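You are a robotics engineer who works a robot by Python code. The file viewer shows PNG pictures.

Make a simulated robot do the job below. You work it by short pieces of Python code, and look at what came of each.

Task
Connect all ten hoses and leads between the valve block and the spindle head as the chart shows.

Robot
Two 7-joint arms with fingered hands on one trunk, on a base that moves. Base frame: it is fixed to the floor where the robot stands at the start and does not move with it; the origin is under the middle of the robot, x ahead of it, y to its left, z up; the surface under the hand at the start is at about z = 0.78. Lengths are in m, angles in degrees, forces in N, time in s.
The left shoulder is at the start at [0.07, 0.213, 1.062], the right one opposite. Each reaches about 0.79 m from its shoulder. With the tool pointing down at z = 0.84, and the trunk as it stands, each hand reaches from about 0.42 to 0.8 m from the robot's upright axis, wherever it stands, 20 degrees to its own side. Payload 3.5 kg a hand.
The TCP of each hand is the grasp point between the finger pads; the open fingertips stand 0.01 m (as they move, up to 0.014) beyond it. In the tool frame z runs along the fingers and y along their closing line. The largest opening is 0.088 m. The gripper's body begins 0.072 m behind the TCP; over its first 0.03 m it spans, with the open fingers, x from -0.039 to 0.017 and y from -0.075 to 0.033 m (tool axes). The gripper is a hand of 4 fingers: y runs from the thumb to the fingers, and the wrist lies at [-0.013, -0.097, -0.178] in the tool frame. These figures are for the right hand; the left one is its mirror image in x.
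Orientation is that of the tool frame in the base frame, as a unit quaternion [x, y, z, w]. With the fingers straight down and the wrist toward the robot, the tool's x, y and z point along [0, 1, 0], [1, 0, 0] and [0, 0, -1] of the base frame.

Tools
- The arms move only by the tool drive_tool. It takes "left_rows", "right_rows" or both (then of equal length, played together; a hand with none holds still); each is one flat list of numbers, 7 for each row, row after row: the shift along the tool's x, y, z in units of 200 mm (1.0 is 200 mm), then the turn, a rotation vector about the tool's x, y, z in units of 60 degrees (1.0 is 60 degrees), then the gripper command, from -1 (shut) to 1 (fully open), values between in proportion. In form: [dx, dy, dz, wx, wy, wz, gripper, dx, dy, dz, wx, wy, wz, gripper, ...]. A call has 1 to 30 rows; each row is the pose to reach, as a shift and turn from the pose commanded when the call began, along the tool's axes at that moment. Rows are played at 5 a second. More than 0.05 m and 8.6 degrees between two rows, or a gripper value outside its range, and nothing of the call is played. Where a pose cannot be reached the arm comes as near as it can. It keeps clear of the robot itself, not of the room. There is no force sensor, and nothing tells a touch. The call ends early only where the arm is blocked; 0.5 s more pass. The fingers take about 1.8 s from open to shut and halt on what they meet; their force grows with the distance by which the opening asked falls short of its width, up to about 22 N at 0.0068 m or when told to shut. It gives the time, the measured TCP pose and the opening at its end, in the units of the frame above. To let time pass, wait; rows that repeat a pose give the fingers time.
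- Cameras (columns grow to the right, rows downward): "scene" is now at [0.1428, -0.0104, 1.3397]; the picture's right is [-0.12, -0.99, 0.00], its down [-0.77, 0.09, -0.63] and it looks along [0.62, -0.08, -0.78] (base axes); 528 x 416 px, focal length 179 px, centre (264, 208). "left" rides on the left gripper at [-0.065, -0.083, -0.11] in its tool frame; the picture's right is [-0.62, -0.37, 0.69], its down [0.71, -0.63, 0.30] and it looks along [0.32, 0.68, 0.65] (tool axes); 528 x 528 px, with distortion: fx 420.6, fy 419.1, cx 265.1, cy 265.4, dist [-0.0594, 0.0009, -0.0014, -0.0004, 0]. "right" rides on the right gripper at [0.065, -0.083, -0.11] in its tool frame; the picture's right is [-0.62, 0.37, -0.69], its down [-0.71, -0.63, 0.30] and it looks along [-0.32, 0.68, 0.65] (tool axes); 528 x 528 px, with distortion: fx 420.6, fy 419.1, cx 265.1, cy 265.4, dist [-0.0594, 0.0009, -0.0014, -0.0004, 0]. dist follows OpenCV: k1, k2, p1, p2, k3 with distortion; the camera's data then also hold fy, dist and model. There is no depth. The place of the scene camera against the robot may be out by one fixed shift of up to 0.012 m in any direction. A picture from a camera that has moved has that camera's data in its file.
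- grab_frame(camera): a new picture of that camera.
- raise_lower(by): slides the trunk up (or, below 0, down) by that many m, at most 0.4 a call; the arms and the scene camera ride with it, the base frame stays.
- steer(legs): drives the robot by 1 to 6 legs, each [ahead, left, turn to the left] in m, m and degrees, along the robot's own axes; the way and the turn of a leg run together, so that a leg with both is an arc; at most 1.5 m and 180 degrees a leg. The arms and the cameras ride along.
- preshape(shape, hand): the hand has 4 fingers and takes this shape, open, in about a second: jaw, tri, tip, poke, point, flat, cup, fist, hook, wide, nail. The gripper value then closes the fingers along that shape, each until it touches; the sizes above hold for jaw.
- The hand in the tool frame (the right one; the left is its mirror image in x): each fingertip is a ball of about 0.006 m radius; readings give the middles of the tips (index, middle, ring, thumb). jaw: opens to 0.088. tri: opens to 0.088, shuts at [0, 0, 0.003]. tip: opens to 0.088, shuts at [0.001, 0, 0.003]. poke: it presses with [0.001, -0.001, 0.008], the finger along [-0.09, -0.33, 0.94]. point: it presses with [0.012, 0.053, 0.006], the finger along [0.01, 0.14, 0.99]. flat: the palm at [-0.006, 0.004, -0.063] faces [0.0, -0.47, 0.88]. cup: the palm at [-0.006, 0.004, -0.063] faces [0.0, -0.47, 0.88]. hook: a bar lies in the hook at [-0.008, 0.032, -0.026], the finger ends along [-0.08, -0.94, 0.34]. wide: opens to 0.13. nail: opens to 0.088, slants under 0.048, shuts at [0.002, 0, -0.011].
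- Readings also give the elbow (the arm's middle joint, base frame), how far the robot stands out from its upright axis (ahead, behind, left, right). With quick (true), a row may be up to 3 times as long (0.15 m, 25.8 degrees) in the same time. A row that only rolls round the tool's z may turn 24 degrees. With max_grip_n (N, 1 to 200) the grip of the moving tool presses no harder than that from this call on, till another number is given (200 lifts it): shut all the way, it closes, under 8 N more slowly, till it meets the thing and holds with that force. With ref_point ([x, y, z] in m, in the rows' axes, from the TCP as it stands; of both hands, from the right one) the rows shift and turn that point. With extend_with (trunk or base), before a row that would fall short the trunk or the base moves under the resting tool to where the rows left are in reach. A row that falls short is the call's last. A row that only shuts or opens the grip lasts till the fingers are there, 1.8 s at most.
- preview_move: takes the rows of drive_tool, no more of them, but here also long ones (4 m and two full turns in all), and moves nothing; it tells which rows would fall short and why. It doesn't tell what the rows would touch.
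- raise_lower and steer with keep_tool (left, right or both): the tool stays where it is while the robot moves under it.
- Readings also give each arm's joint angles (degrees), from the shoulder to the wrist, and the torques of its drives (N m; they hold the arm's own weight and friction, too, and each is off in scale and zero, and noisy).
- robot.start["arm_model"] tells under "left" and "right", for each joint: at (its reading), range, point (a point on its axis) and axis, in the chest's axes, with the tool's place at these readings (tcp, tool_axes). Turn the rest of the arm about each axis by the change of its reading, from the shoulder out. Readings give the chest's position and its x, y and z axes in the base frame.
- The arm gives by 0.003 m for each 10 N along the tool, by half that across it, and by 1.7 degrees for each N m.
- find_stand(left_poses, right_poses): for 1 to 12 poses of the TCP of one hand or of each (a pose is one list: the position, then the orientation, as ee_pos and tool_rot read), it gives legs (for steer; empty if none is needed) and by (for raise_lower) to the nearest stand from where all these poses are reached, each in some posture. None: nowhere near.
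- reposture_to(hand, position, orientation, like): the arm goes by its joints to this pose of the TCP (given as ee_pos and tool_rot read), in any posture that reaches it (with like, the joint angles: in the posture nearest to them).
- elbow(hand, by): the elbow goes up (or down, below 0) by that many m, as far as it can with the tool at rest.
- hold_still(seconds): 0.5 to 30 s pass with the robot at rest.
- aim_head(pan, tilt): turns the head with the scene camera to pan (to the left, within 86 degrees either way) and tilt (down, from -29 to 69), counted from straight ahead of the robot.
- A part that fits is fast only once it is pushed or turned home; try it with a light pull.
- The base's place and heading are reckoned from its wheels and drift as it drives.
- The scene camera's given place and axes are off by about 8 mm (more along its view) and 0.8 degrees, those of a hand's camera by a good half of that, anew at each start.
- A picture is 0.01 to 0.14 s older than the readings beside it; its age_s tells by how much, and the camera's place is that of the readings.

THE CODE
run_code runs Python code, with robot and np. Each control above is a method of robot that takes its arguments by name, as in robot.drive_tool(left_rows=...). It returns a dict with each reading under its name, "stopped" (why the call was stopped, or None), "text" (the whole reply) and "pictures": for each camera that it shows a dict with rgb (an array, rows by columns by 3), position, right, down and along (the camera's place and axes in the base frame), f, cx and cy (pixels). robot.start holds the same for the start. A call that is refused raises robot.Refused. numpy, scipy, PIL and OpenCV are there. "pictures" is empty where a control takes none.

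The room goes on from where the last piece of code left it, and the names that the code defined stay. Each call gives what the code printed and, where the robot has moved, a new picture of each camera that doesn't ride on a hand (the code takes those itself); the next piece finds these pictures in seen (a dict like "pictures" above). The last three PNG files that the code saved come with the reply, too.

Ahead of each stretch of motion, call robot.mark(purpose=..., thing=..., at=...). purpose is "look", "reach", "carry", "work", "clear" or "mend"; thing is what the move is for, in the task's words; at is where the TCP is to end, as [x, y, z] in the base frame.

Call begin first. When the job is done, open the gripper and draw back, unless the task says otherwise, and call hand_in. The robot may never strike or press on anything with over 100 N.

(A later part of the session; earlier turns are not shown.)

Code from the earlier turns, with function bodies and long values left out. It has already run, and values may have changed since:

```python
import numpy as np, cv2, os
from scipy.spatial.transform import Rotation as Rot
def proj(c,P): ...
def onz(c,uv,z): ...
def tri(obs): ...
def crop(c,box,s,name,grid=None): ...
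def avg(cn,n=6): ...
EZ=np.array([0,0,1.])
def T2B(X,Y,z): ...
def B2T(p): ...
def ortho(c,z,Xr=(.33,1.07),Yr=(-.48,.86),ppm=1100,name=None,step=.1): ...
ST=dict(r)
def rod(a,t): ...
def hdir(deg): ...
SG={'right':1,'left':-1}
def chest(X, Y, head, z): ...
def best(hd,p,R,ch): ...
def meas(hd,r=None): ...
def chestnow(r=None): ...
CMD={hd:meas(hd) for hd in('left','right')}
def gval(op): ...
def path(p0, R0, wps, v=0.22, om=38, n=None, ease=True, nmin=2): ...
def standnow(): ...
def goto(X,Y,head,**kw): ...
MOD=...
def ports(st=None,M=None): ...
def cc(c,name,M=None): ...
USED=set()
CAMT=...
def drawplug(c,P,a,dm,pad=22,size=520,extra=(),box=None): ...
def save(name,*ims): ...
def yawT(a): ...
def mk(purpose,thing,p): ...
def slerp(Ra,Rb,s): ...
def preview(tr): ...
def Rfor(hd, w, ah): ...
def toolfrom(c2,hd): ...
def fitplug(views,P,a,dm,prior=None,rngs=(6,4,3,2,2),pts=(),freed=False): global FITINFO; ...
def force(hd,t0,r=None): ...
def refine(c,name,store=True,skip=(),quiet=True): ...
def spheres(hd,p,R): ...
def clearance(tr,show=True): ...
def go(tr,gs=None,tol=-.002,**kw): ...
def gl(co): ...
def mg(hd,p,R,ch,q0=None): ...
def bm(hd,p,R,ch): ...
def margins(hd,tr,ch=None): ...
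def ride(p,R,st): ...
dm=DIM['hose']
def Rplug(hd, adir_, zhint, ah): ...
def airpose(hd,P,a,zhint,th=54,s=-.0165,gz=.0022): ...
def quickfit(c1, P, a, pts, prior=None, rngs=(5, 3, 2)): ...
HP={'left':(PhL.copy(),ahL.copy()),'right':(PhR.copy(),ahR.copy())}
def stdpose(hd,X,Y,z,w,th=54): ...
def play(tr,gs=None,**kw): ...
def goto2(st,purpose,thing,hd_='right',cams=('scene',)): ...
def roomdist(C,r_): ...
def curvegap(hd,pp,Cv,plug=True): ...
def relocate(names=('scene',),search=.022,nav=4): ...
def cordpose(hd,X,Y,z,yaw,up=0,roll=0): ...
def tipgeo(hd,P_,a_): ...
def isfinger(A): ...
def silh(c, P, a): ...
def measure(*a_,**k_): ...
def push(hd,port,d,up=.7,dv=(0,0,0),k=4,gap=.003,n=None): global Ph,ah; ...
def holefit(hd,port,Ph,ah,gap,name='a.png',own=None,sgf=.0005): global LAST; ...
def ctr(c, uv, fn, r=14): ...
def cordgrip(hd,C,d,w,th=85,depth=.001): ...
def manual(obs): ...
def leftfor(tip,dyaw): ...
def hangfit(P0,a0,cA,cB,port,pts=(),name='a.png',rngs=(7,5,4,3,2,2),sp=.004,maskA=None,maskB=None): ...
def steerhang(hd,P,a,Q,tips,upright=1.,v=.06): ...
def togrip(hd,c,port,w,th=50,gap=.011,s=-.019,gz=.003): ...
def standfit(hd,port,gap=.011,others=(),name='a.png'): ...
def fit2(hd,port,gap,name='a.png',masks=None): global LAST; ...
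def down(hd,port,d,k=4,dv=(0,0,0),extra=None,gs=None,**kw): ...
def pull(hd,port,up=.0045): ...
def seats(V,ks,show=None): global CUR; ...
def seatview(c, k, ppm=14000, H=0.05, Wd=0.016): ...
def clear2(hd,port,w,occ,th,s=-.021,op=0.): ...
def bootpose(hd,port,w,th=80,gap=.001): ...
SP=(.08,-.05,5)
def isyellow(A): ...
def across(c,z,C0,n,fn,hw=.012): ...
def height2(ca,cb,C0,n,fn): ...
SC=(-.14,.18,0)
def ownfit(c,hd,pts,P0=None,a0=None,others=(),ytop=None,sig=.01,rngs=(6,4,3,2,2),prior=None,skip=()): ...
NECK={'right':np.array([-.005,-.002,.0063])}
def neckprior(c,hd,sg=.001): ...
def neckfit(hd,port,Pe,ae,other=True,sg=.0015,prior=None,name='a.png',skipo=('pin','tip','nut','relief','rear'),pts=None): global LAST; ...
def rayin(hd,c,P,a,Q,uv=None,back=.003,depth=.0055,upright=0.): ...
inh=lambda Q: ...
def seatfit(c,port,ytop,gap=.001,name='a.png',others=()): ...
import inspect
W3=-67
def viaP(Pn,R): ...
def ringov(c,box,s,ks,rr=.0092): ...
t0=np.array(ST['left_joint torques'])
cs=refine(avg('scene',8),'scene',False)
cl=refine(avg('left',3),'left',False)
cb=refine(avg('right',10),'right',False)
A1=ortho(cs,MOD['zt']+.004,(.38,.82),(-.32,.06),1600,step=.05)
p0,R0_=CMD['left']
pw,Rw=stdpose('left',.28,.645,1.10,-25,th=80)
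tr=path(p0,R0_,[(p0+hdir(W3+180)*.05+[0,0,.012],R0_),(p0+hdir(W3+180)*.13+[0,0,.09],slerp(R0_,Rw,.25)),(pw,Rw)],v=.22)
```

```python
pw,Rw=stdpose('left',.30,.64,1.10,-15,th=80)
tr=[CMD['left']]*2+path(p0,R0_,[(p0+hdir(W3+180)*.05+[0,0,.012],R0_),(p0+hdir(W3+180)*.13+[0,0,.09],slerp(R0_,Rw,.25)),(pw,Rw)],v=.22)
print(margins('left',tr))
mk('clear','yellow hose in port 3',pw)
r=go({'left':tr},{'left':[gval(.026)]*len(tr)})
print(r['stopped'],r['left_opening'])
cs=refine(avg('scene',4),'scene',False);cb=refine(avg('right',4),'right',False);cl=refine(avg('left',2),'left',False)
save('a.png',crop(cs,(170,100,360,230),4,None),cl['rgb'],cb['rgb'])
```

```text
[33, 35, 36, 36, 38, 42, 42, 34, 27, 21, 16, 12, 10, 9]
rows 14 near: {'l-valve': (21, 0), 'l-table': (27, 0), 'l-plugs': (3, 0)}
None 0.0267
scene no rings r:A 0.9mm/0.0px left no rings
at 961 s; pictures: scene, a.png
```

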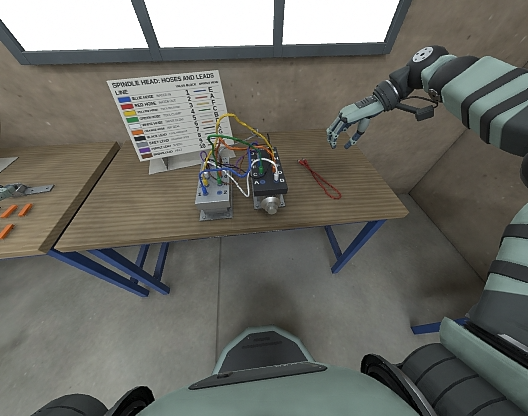

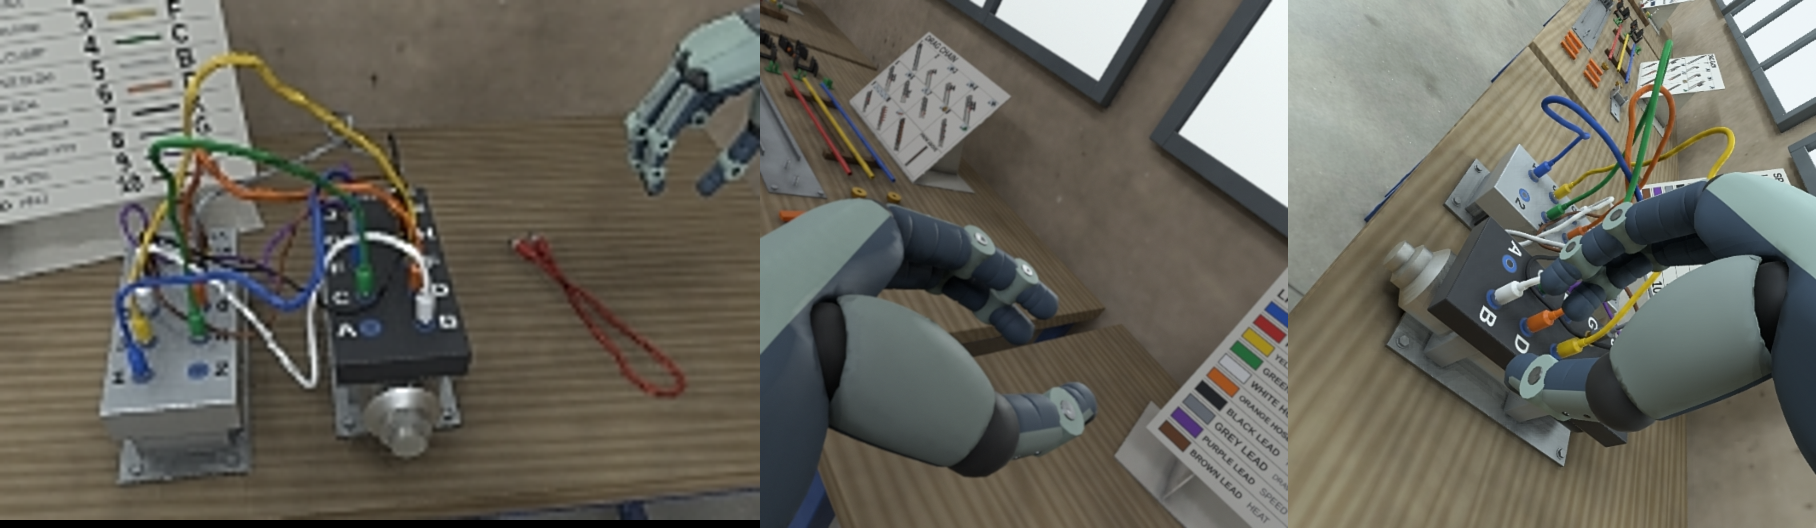

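```python
CUR='red'
r=goto2(SP,'reach','red hose',hd_='right',cams=())
cs=avg('scene',6);cb=avg('right',4)
print(standnow(),B2T(meas('right')[0]),B2T(meas('left')[0]))
Pp=ports();cs2=cc(cs,'scene');cb2=cc(cb,'right')
for k in ('2','A'):print(k,proj(cs2,Pp[k]),proj(cb2,Pp[k]))
save('a.png',cb['rgb'])
```

```text
ride 2.8 s None
resync left [-0.5 -0.2  0.7] 0.06
resync right [ 1.1 -2.3 -0.4] 0.1
(np.float64(0.07613061921909368), np.float64(-0.0506516418027823), np.float64(5.099999999999998), 1.0624) [ 0.6542 -0.2554  1.0706] [0.4759 0.4508 1.0989]
2 [150.3174 243.5227] [184.2266  38.2399]
A [201.5506 235.6432] [148.3988  43.1967]
at 964 s; pictures: scene, a.png
```

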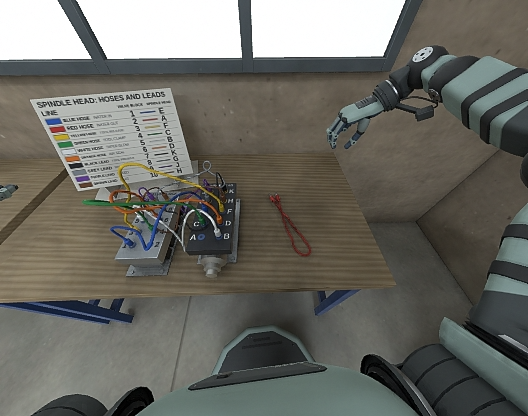

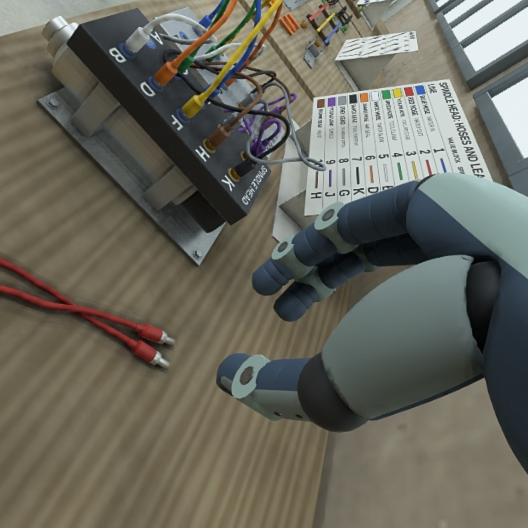

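```python
cb=avg('right',8);cb2=cc(cb,'right')
A1=crop(cb,(0,250,190,385),6,None,grid=20)
save('a.png',A1)
A2=ringov(cb2,(100,10,260,190),5,['A','B','D','F','H','K'],rr=.0098)
A3=ringov(cs2,(110,190,240,260),7,['A','B','2','1','D'],rr=.0098)
save('b.png',A2,A3)
```

```text
at 964 s; pictures: a.png, b.png
```

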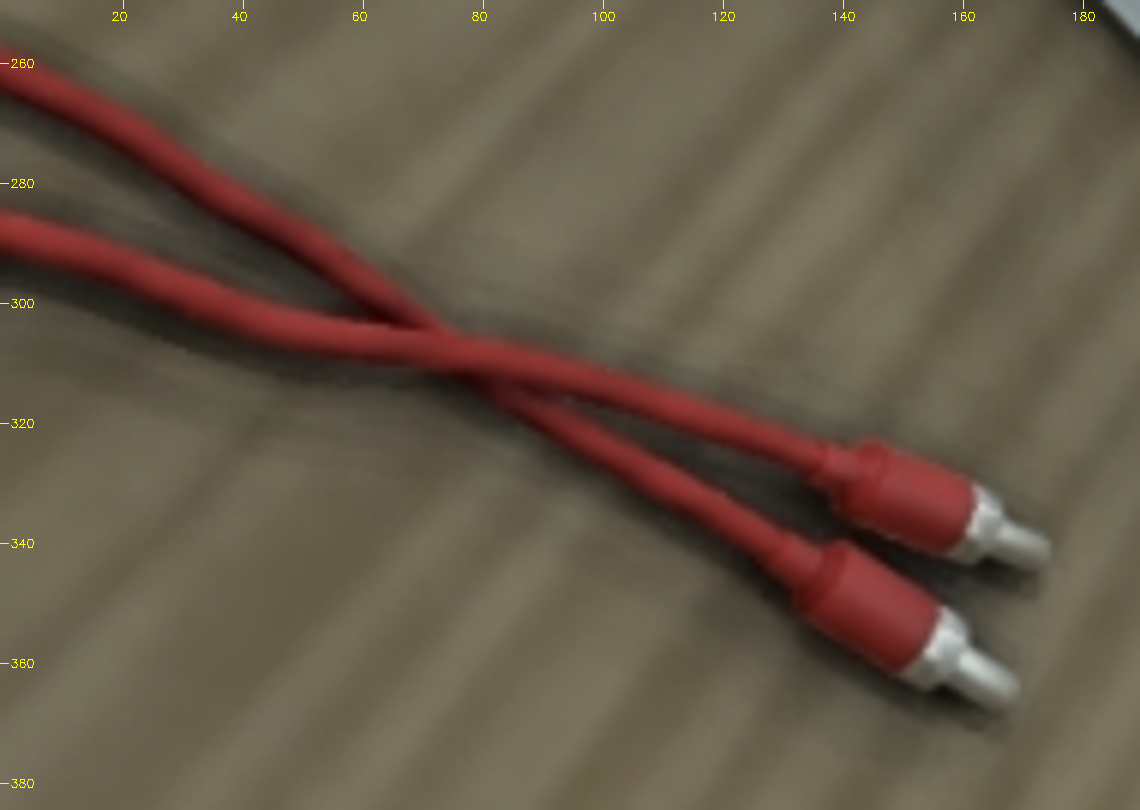

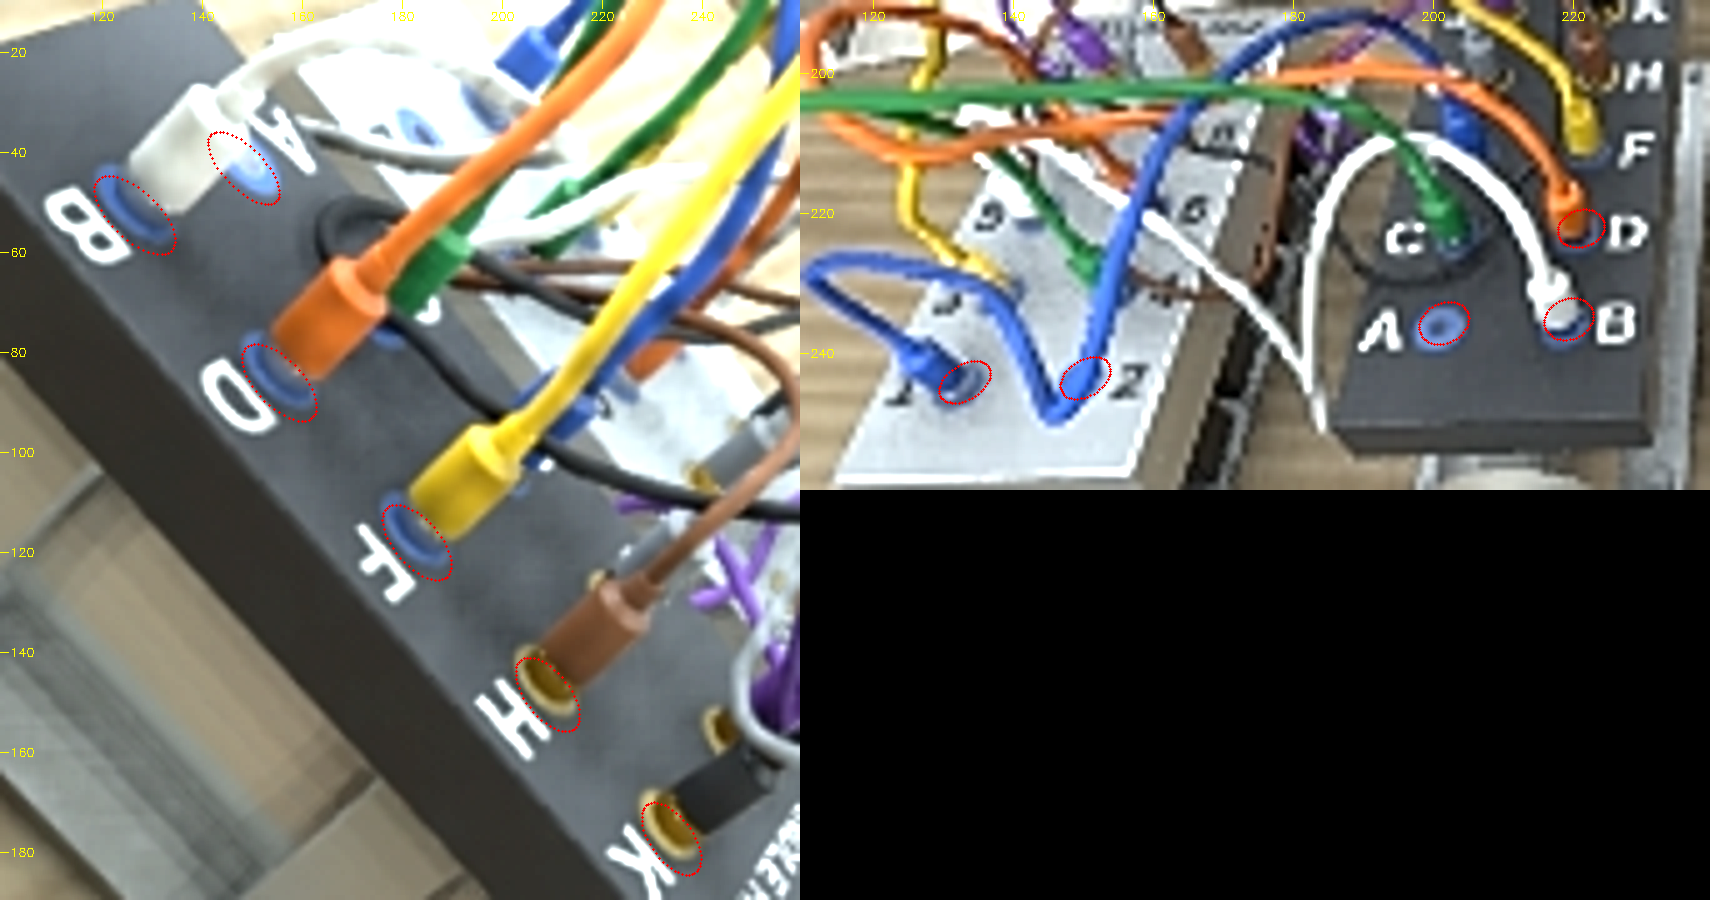

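```python
manual([(cb2,{'A':(148.2,41.2),'B':(126.3,50.5),'D':(155.2,83.8),'F':(182.4,115.3),'H':(208.6,145.6),'K':(233.4,174.3)},.6),(cs2,{'A':(200.9,236.0),'B':(218.6,235.4)},.4)])
zt=MOD['zt']
def lying(c,tipuv,rearuv,P=None,a=None,others=()):
    if P is None:
        T=onz(c,tipuv,zt+.0072);B_=onz(c,rearuv,zt+.0072);a=(T-B_)/np.linalg.norm(T-B_);P=T-a*dm[0]
    return fitplug([(c,None,[])]+list(others),P,a,dm,lambda P,a:np.r_[(P[2]-a[2]*.017-zt-.0072)/.0007,a[2]/.05],rngs=(5,3,2,2))
P1,a1=lying(cb2,(174,342),(141,327));P2,a2=lying(cb2,(168.5,364.5),(135,345))
for P_,a_ in((P1,a1),(P2,a2)):print(B2T(P_),yawT(a_),a_[2],B2T(P_-a_*.0375),B2T(P_-a_*.045))
print(np.linalg.norm((P1-a1*.0375)-(P2-a2*.0375)),np.linalg.norm((P1-a1*.045)-(P2-a2*.045)))
save('a.png',drawplug(cb2,P1,a1,dm,20,500),drawplug(cb2,P2,a2,dm,20,500))
save('b.png',ortho(cb2,zt+.0072,(.60,.78),(-.18,-.04),5000,step=.02))
```

```text
[-6.7 11.4  0.1  0.1  0.1 22.7] [-0.5 -0.3 -0.1 -0.2 -0.1  0.   0.4  0.7  0.2  0.7  0.1  0.8 -0.9  1.1 -0.4  1.  -0.1  0.2  0.3]
[ 0.7314 -0.0807  0.7882] 22.007451899474955 -0.019071071773633534 [ 0.6966 -0.0948  0.7889] [ 0.6896 -0.0976  0.789 ]
[ 0.7376 -0.1061  0.7887] 9.333606953384017 0.012630356699433758 [ 0.7006 -0.1122  0.7883] [ 0.6932 -0.1134  0.7882]
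0.01787415865763957 0.016232111808603268
at 964 s; pictures: a.png, b.png
```

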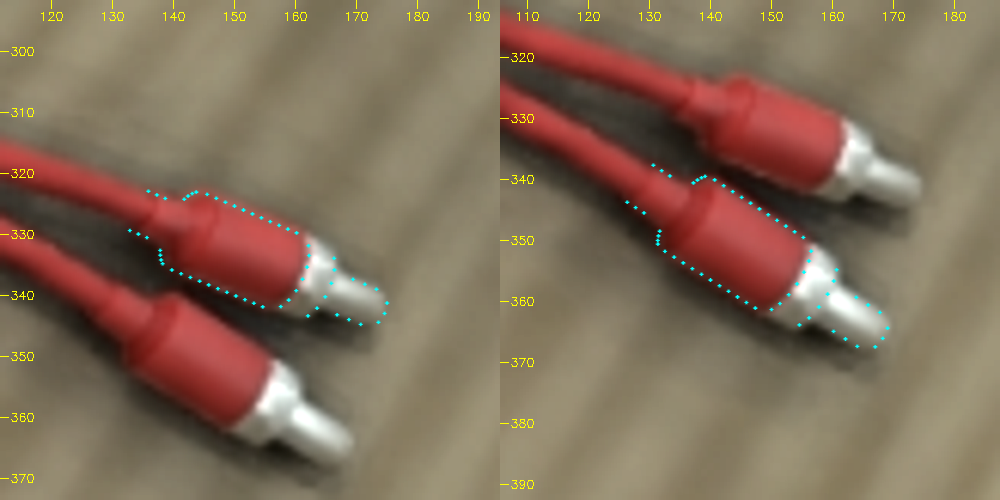

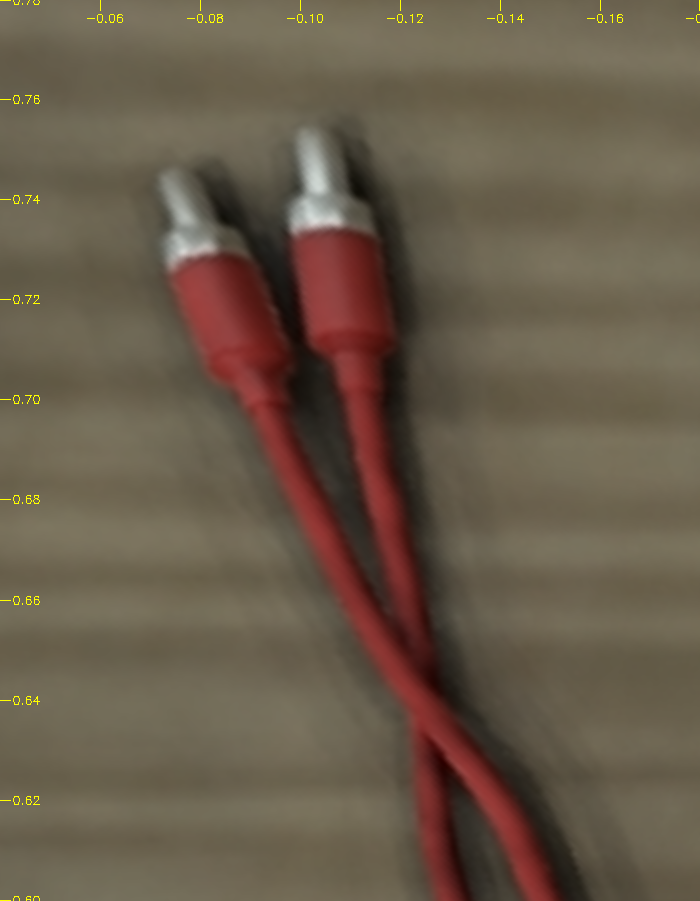

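```python
print(np.array(ST['right_fingertips']),ST['right_opening']);print(np.array(ST['left_fingertips']))
print(HP,NECK,SG)
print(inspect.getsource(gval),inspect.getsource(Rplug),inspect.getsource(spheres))
ch=chestnow()
for th in (80,85,90):
  for roll in (-15,0,15):
    zh=rod(a1,np.radians(roll))@-EZ
    p,R=airpose('right',P1,a1,zh,th=th,s=-.046,gz=.002)
    print(th,roll,mg('right',p,R,ch),bm('right',p,R,ch),B2T(R[:,1]).round(2),end=' | ')
  print()
```

```text
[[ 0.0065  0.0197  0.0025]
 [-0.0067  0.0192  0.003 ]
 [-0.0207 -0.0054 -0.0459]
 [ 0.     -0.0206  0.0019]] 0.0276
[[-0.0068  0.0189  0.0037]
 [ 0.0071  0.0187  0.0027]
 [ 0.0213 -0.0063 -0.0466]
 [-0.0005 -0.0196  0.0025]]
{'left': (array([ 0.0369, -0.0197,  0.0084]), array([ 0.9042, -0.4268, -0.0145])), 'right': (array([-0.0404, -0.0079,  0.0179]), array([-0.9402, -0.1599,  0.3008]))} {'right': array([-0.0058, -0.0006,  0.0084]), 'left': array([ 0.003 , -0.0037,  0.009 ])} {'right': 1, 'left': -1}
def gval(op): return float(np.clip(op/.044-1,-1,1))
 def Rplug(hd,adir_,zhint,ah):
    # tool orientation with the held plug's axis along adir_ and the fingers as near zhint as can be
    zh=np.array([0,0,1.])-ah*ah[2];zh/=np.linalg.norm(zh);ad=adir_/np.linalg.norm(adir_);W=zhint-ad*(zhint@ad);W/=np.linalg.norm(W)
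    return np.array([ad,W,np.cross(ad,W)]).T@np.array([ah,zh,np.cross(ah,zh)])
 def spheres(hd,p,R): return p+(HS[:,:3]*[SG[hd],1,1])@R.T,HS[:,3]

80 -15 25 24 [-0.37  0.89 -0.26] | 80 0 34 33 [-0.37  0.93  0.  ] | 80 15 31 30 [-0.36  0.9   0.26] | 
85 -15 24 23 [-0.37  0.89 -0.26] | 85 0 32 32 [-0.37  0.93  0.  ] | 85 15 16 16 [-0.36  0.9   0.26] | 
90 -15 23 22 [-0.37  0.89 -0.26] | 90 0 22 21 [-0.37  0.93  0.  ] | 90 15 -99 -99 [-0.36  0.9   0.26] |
at 964 s; pictures: none, as the robot has not moved
```

```python
def redpose(P,a,off,h,th=84,s=-.0455):
    ah_=np.array([a[0],a[1],0]);ah_/=np.linalg.norm(ah_)
    p,R=airpose('right',P,ah_,-EZ,th=th,s=s,gz=.001);p=p+R[:,1]*off;p[2]=zt+.0087+h;return p,R
pA,RA=redpose(P1,a1,.0045,.032)
p0,R0_=CMD['right'];tr=path(p0,R0_,[(pA+[0,0,.07]-RA[:,1]*.02,RA),(pA,RA)],v=.2)
gs=[gval(v) for v in np.interp(range(len(tr)),[0,4,99],[.024,.013,.013])]
mk('reach','red hose plug',pA)
r=go({'right':tr},{'right':gs},max_grip_n=12)
print(r['right_opening'],np.array(r['right_fingertips']))
c=cc(avg('right',4),'right')
P1n,a1n=lying(c,None,None,P1,a1);P2n,a2n=lying(c,None,None,P2,a2)
print(B2T(P1n-P1)*1e3,yawT(a1n),B2T(P2n-P2)*1e3,yawT(a2n))
save('a.png',c['rgb'],drawplug(c,P1n,a1n,dm,40,528),drawplug(c,P2n,a2n,dm,40,528))
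```

```text
rows 10 near: {}
0.0113 [[ 0.0065  0.0124  0.0028]
 [-0.007   0.0123  0.0033]
 [-0.0207 -0.0054 -0.0459]
 [-0.0008 -0.0122  0.0027]]
[-1.8086 -0.6954 -0.0887] 22.649419703343657 [-1.9329 -1.1307  0.5271] 9.616702376433942
at 967 s; pictures: scene, a.png
```

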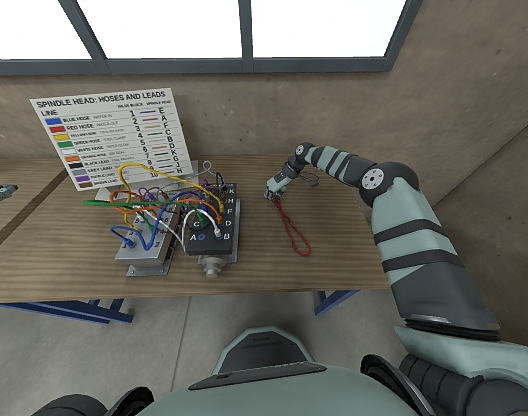

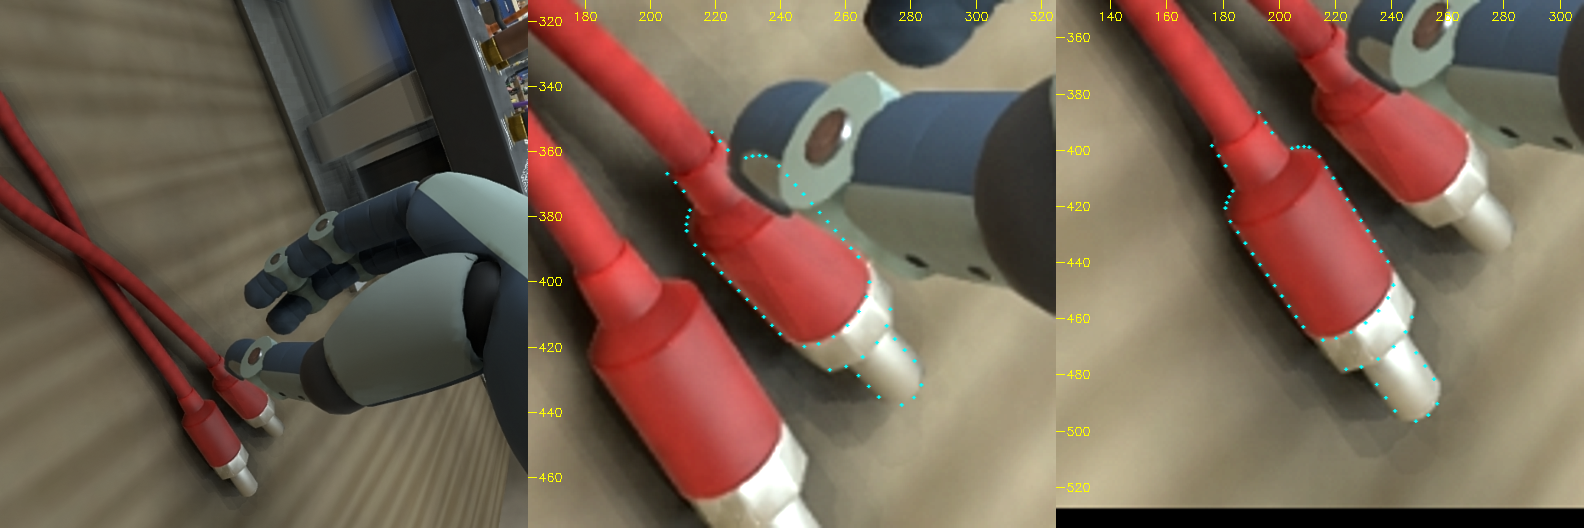

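```python
P1,a1,P2,a2=P1n,a1n,P2n,a2n
pB,RB=redpose(P1,a1,.0044,.0)
p0,R0_=CMD['right'];give=meas('right')[0]-p0;print(give*1e3)
t0=np.array(ST['right_joint torques'])
tr=path(p0,R0_,[(pB+[0,0,.014],RB),(pB,RB)],v=.05)
mk('reach','red hose plug',pB)
r=play({'right':tr})
print(force('right',t0),(meas('right')[0]-pB)*1e3)
pt,Rt=meas('right');print((pt+np.array(r['right_fingertips'])@Rt.T)[:,2]-zt)
c=cc(avg('right',3),'right')
P1n,a1n=lying(c,None,None,P1,a1);P2n,a2n=lying(c,None,None,P2,a2)
print(B2T(P1n-P1)*1e3,yawT(a1n),B2T(P2n-P2)*1e3,yawT(a2n))
save('a.png',crop(c,(150,240,390,480),3.3,None,grid=20),drawplug(c,P1n,a1n,dm,50,790))
```

```text
[-0.6985 -0.7673 -0.6213]
[-0.5  0.2  3. ] [1.1358 0.3687 2.4787]
[0.0076 0.0086 0.059  0.0086]
[ 2.7982  1.8906 -0.4852] 14.804863914324 [-0.0216  4.6651 -0.8764] 17.396511873613385
at 969 s; pictures: scene, a.png
```

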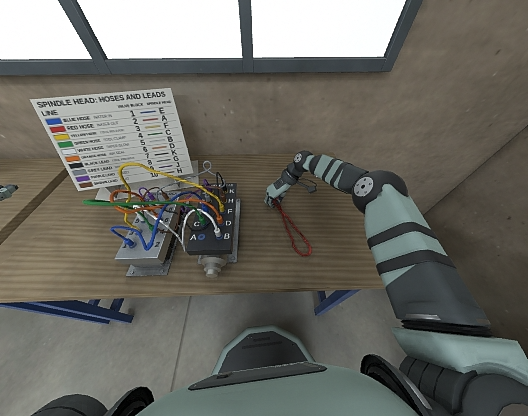

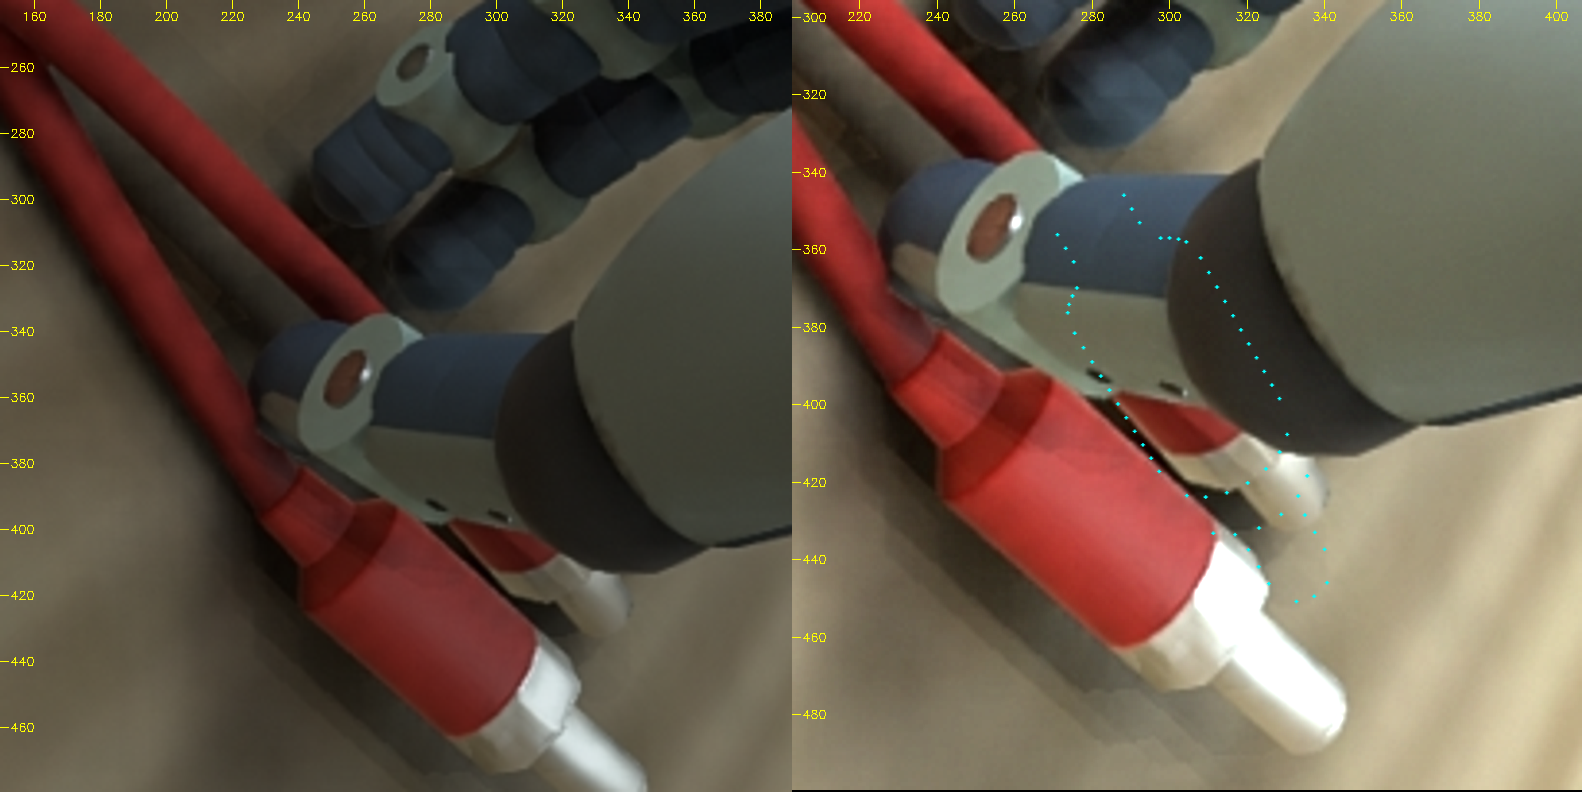

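```python
p0,R0_=CMD['right'];p1=p0-[0,0,.0022]+R0_[:,1]*.001
tr=[(p1,R0_)]*5
mk('reach','red hose plug',p1)
r=play({'right':tr},{'right':[gval(.013),gval(.008),gval(.003),-1,-1]},max_grip_n=13)
print(r['right_opening'],force('right',t0),(meas('right')[0]-p1)*1e3,np.array(r['right_fingertips']))
pt,Rt=meas('right');print((pt+np.array(r['right_fingertips'])@Rt.T)[:,2]-zt)
c=cc(avg('right',3),'right')
save('a.png',crop(c,(150,240,390,480),3.3,None,grid=20))
```

```text
0.0081 [-0.4  1.5  4. ] [0.1273 1.1729 1.4787] [[ 0.0074  0.0074  0.0028]
 [-0.0069  0.0082  0.0041]
 [-0.0213 -0.0043 -0.0541]
 [ 0.     -0.0075  0.0012]]
[0.0044 0.0046 0.064  0.0068]
at 971 s; pictures: scene, a.png
```

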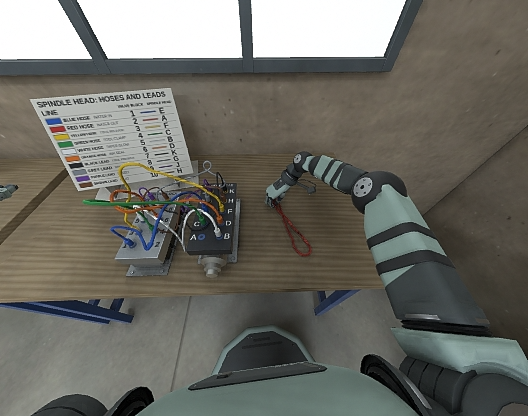

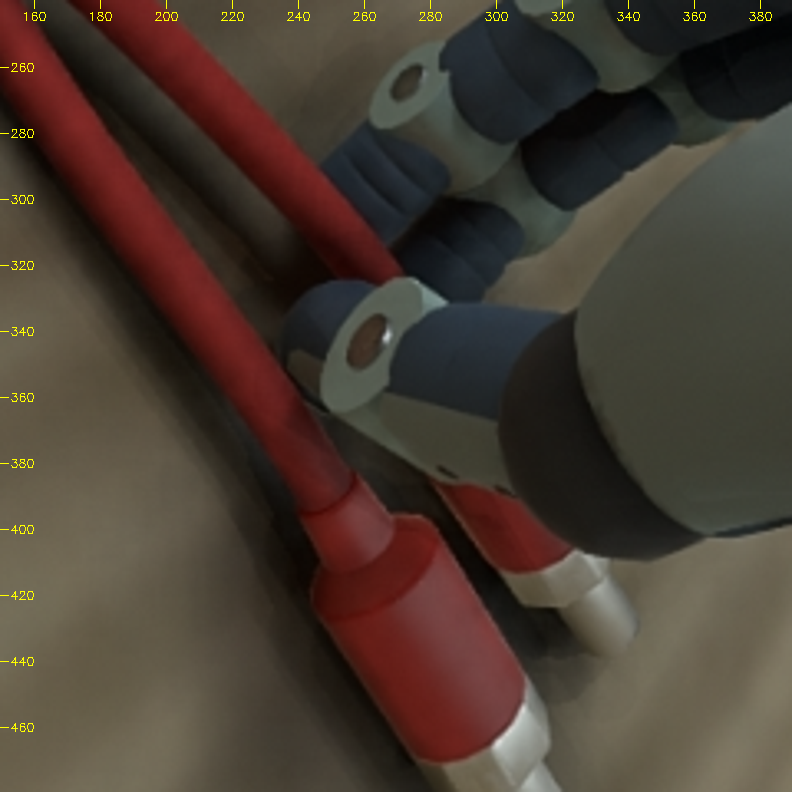

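```python
p0,R0_=CMD['right'];p1=p0+[0,0,.06]+R0_[:,1]*.004
tr=path(p0,R0_,[(p0+[0,0,.02]+R0_[:,1]*.003,R0_),(p1,R0_)],v=.09)
mk('carry','red hose',p1)
r=play({'right':tr})
print(r['right_opening'],np.array(r['right_fingertips']))
c=cc(avg('right',3),'right')
save('a.png',c['rgb'],crop(c,(200,270,400,470),3.3,None,grid=20))
```

```text
0.0046 [[ 0.0071  0.0064  0.0034]
 [-0.0082  0.0067  0.0033]
 [-0.0211 -0.0036 -0.0549]
 [-0.0001 -0.0084  0.0022]]
at 973 s; pictures: scene, a.png
```

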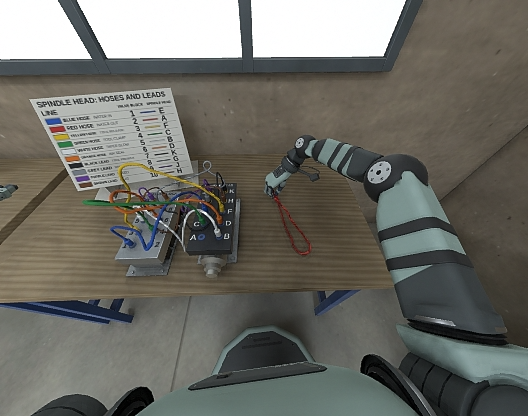

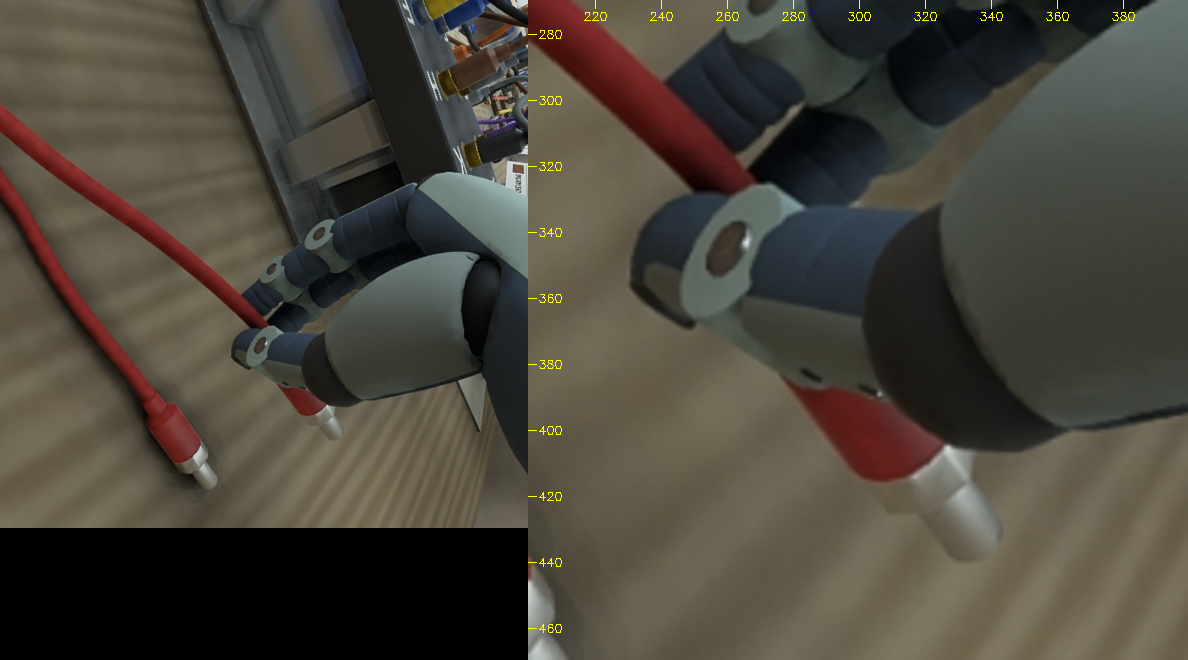

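```python
pt,Rt=toolfrom(c,'right')
t=np.radians(84);a0=np.array([-np.sin(t),0,np.cos(t)]);P0=np.array([0,0,.001])+.0455*a0
Pq,aq=quickfit(c,pt+Rt@P0,Rt@a0,[(.0155,(337,437)),(-.006,(316,404))])
def prr(P,a):
    g=Rt.T@(P-a*.045-pt);return np.r_[(g[1]+.001)/.001,(g[2]-.001)/.003,g[0]/.003]
msk=lambda uv:(uv[:,1]>388+np.clip((uv[:,0]-300)*.7,0,22))
Pq,aq=fitplug([(c,msk,[])],Pq,aq,dm,prr,rngs=(5,3,2,2))
PhR,ahR=Rt.T@(Pq-pt),Rt.T@aq
print(PhR*1e3,ahR,np.degrees(np.arctan2(-ahR[0],ahR[2])),(PhR-ahR*.0375)*1e3,FITINFO)
save('a.png',drawplug(c,Pq,aq,dm,30,600))
chC=chest(*SC,1.06)
USED0=set(USED)
for hd,port in (('right','2'),('right','A'),('left','2'),('left','A')):
    Ph_,ah_=(PhR,ahR) if hd=='right' else (np.array([.041,-.01,.012]),np.array([.96,-.22,.15])/np.linalg.norm([.96,-.22,.15]))
    for w in (np.array([0,15,30,45,60,75])*SG[hd]):
        R=Rfor(hd,w,ah_);p=ports()[port]+[0,0,-.003]-R@Ph_
        m_,q=best(hd,p,R,chC)
        C,r_=spheres(hd,p,R);d=roomdist(C,r_)
        print(hd,port,w,None if m_ is None else round(m_),{k:round(v*1e3) for k,v in d.items() if v<.03})
```

```text
[-41.3273 -14.9811  -7.4103] [-0.9303 -0.3106 -0.1951] 101.84612669611877 [-6.4411 -3.334  -0.0929] [3]
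right 2 0 None {'valve': 7, 'table': 29, 'plugs': 14}
right 2 15 None {'valve': 4, 'table': 29, 'plugs': 18}
right 2 30 5 {'valve': 8, 'table': 29, 'plugs': 21}
right 2 45 16 {'valve': 8, 'table': 29, 'plugs': 18}
right 2 60 24 {'valve': 6, 'table': 29, 'plugs': 13}
right 2 75 32 {'valve': 8, 'spindle': 9, 'table': -2, 'plugs': 10, 'nose': -1}
right A 0 None {'spindle': 6, 'plugs': 10, 'nose': 14}
right A 15 7 {'spindle': 4, 'plugs': 2, 'nose': 8}
right A 30 14 {'spindle': -4, 'plugs': -4, 'nose': -2}
right A 45 21 {'spindle': -6, 'plugs': -9, 'nose': -3}
right A 60 28 {'spindle': -11, 'plugs': -5, 'nose': 5}
right A 75 33 {'spindle': -19, 'plugs': -5, 'nose': 13}
left 2 0 None {'valve': 17, 'plugs': 11}
left 2 -15 14 {'valve': 17, 'plugs': 5}
left 2 -30 28 {'valve': 17, 'plugs': -1}
left 2 -45 29 {'valve': 16, 'plugs': -8}
left 2 -60 40 {'valve': 15, 'plugs': -6}
left 2 -75 45 {'valve': 12, 'plugs': -6}
left A 0 None {'spindle': 17, 'plugs': 16}
left A -15 10 {'spindle': 17, 'plugs': 21}
left A -30 23 {'spindle': 17, 'plugs': 25}
left A -45 36 {'spindle': 17, 'plugs': 22}
left A -60 46 {'spindle': 18, 'plugs': 16}
left A -75 50 {'spindle': 19, 'plugs': 12}
at 973 s; pictures: a.png
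```

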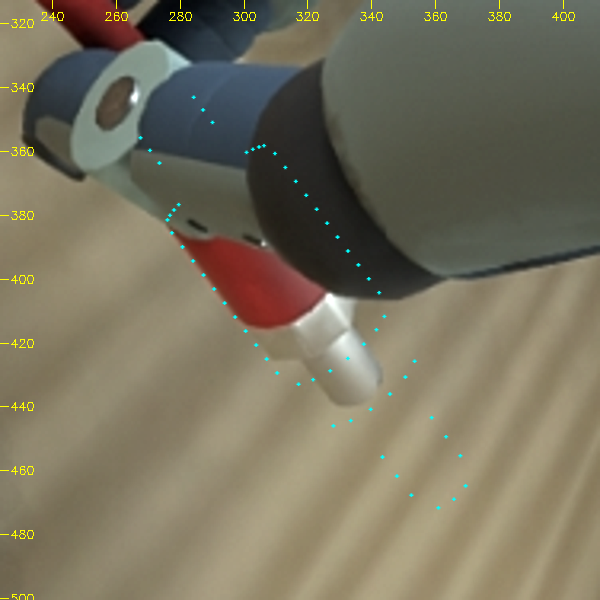

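```python
Pq,aq=quickfit(c,pt+Rt@P0,Rt@a0,[(.0155,(337,437)),(-.006,(313,402))])
print(Rt.T@(Pq-pt)*1e3,Rt.T@aq)
save('a.png',drawplug(c,Pq,aq,dm,30,600))
```

```text
[-44.1359  -3.5951   7.1361] [-0.9896 -0.0888  0.1135]
at 973 s; pictures: a.png
```

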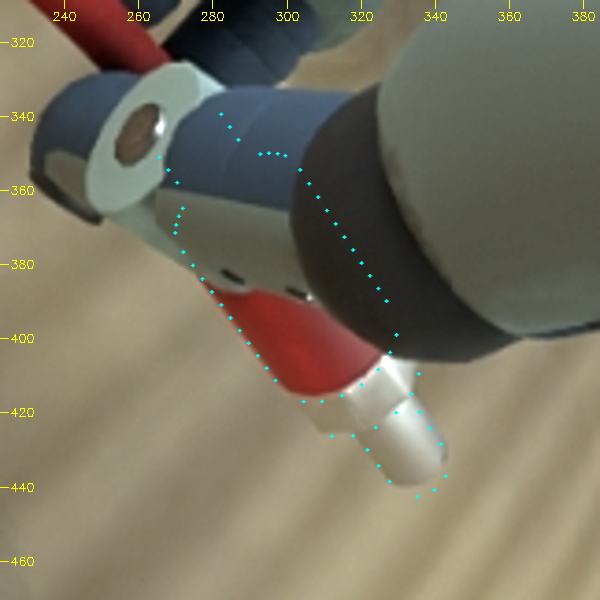

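```python
msk=lambda uv:(uv[:,1]<388+np.clip((uv[:,0]-300)*.7,0,20))
Pq,aq=fitplug([(c,msk,[])],Pq,aq,dm,prr,rngs=(4,3,2,2))
PhR,ahR=Rt.T@(Pq-pt),Rt.T@aq
print(PhR*1e3,ahR,np.degrees(np.arctan2(-ahR[0],ahR[2])),(PhR-ahR*.0375)*1e3,FITINFO)
save('a.png',drawplug(c,Pq,aq,dm,30,600))
for hd,port in (('right','2'),('right','A')):
    Ph_,ah_=(PhR,ahR)
    for w in (np.array([0,15,30,45,60,75])*SG[hd]):
        R=Rfor(hd,w,ah_);p=ports()[port]+[0,0,-.003]-R@Ph_
        m_,q=best(hd,p,R,chC)
        C,r_=spheres(hd,p,R);d=roomdist(C,r_)
        print(hd,port,w,None if m_ is None else round(m_),{k:round(v*1e3) for k,v in d.items() if v<.03})
```

```text
[-42.3487  -3.9765   6.1649] [-0.9882 -0.0645  0.1391] 81.98727133720763 [-5.2922 -1.5568  0.9486] [26]
right 2 0 None {'valve': 14, 'plugs': 13}
right 2 15 10 {'valve': 15, 'plugs': 18}
right 2 30 20 {'valve': 15, 'plugs': 20}
right 2 45 28 {'valve': 15, 'plugs': 18}
right 2 60 35 {'valve': 16, 'plugs': 13}
right 2 75 39 {'valve': 16, 'spindle': 12, 'plugs': 10, 'nose': 26}
right A 0 None {'spindle': 14, 'plugs': 10}
right A 15 13 {'spindle': 12, 'plugs': 1}
right A 30 29 {'spindle': 12, 'plugs': -7}
right A 45 37 {'spindle': 12, 'plugs': -7}
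right A 60 41 {'spindle': 12, 'plugs': -9}
right A 75 48 {'spindle': 12, 'plugs': 0}
at 973 s; pictures: a.png
```

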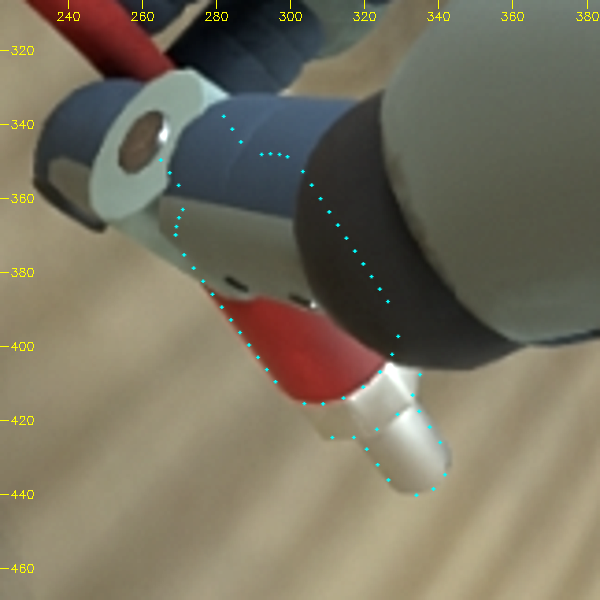

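```python
HP['right']=(PhR,ahR);NECK['right']=PhR-ahR*.0375
R2=Rfor('right',42,ahR);R0_=CMD['right'][1]
print('total',np.degrees(Rot.from_matrix(R0_.T@R2).magnitude()))
def camsees(hd,p,R,X):
    t,Rc=CAMT[hd];v=Rc.T@(R.T@(X-p)-t);return (265+420*v[:2]/v[2]).round(),round(np.linalg.norm(v),2)
for s in (.2,.35,.5,.65,.8):
    R=slerp(R0_,R2,s);print(s,'hose exit',B2T(-R@ahR).round(2),'fingers',B2T(R[:,2]).round(2),[bm('right',T2B(.46,-.10,z),R,chC) for z in (1.1,1.2,1.28)],camsees('right',T2B(.42,-.10,1.1),R,ports()['A']))
for yaw in (160,180,200):
  for roll in (-60,-40,-20,20,40,60):
    p,R=cordpose('right',.48,-.08,1.28,yaw,0,roll);print(yaw,roll,B2T(R[:,2]).round(2),bm('right',p,R,chC),round(np.degrees(Rot.from_matrix(R0_.T@R).magnitude())),round(np.degrees(Rot.from_matrix(R2.T@R).magnitude())))
```

```text
total 163.19251691062286
0.2 hose exit [-0.98  0.04  0.19] fingers [-0.02  0.36 -0.93] [-99, -99, -99] (array([167., 327.]), np.float64(0.46))
0.35 hose exit [-0.89  0.25  0.37] fingers [-0.01  0.6  -0.8 ] [25, -99, -99] (array([101., 361.]), np.float64(0.45))
0.5 hose exit [-0.72  0.38  0.58] fingers [ 0.09  0.77 -0.63] [54, 45, 18] (array([ 44., 424.]), np.float64(0.44))
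0.65 hose exit [-0.5   0.39  0.77] fingers [ 0.26  0.86 -0.44] [53, 45, 38] (array([  6., 516.]), np.float64(0.43))
0.8 hose exit [-0.26  0.29  0.92] fingers [ 0.47  0.84 -0.28] [43, 48, 42] (array([  5., 630.]), np.float64(0.42))
160 -60 [ 0.3   0.81 -0.5 ] -99 71 100
160 -40 [ 0.22  0.6  -0.77] -99 57 109
160 -20 [ 0.12  0.32 -0.94] -99 46 120
160 20 [-0.12 -0.32 -0.94] -99 48 145
160 40 [-0.22 -0.6  -0.77] -99 60 158
160 60 [-0.3  -0.81 -0.5 ] -99 74 172
180 -60 [ 0.    0.87 -0.5 ] -99 63 111
180 -40 [ 0.    0.64 -0.77] -99 45 122
180 -20 [ 0.    0.34 -0.94] -99 30 133
180 20 [-0.   -0.34 -0.94] -99 31 159
180 40 [-0.   -0.64 -0.77] -99 47 173
180 60 [-0.   -0.87 -0.5 ] -99 65 174
200 -60 [-0.3   0.81 -0.5 ] -99 60 124
200 -40 [-0.22  0.6  -0.77] -99 40 135
200 -20 [-0.12  0.32 -0.94] -99 21 148
200 20 [ 0.12 -0.32 -0.94] -99 21 174
200 40 [ 0.22 -0.6  -0.77] -99 41 173
200 60 [ 0.3  -0.81 -0.5 ] -99 60 159
at 973 s; pictures: none, as the robot has not moved
```

```python
Rh=slerp(R0_,R2,.68);ph=T2B(.50,-.125,1.20)
c0,Rc0_=chestnow();M_=Rc0_@chC[1].T
pre=(c0+M_@(ph-chC[0]),M_@Rh);print(B2T(pre[0]),B2T(ride(*pre,SC)[0]))
p0,R0_=CMD['right']
tr=path(p0,R0_,[(T2B(.69,-.15,1.0),slerp(R0_,pre[1],.4)),pre],v=.2)
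print(margins('right',tr))
mk('carry','red hose',pre[0])
r=go({'right':tr})
print(r['right_opening'])
c=cc(avg('right',2),'right');cs=cc(avg('scene',4),'scene')
save('a.png',c['rgb'],crop(cs,(240,40,440,300),2.03,None,grid=20))
```

```text
[ 0.7425 -0.296   1.2012] [ 0.5    -0.125   1.2026]
[35, 38, 42, 46, 49, 50, 52, 53, 55, 53, 52, 51, 50, 49, 49, 48, 49]
rows 17 near: {}
0.0047
at 978 s; pictures: scene, a.png
```

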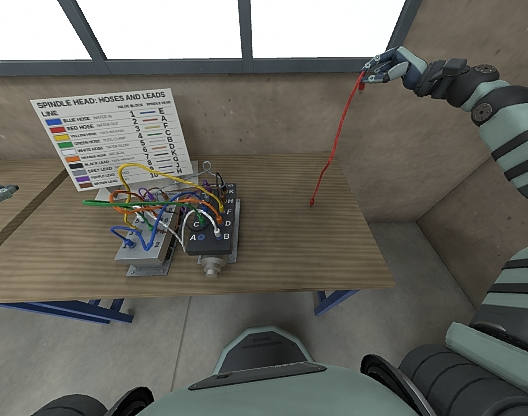

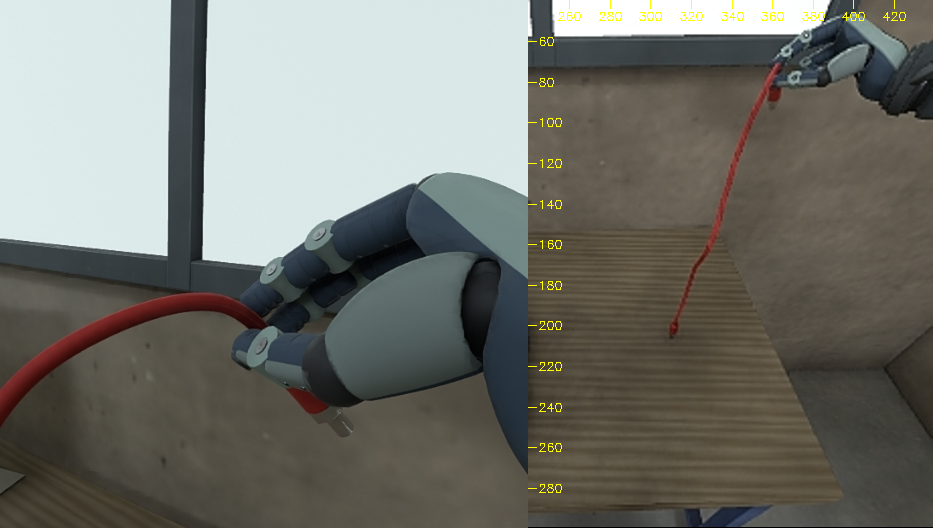

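```python
print(B2T(onz(cs,(310.5,206),zt+.003)),B2T(onz(cs,(312,197),zt+.01)))
r=goto2(SC,'carry','red hose',hd_='right',cams=())
cs=cc(avg('scene',8),'scene');c=cc(avg('right',2),'right')
print(standnow(),B2T(meas('right')[0]),r['right_opening'])
save('a.png',ringov(cs,(190,140,300,215),7,['A','B','2','1','D','3','4'],rr=.0098),crop(cs,(280,150,360,240),6,None,grid=10))
save('b.png',c['rgb'])
```

```text
[ 0.6768 -0.2419  0.7842] [ 0.719  -0.2544  0.7912]
ride 2.8 s None
resync left [-0.7  1.2  0.9] 0.19
resync right [-0.2 -0.2  0.1] 0.15
(np.float64(-0.14224545806960884), np.float64(0.1760172993161955), np.float64(0.1999999999999993), 1.0634) [ 0.5061 -0.1251  1.2017] 0.0047
at 981 s; pictures: scene, a.png, b.png
```

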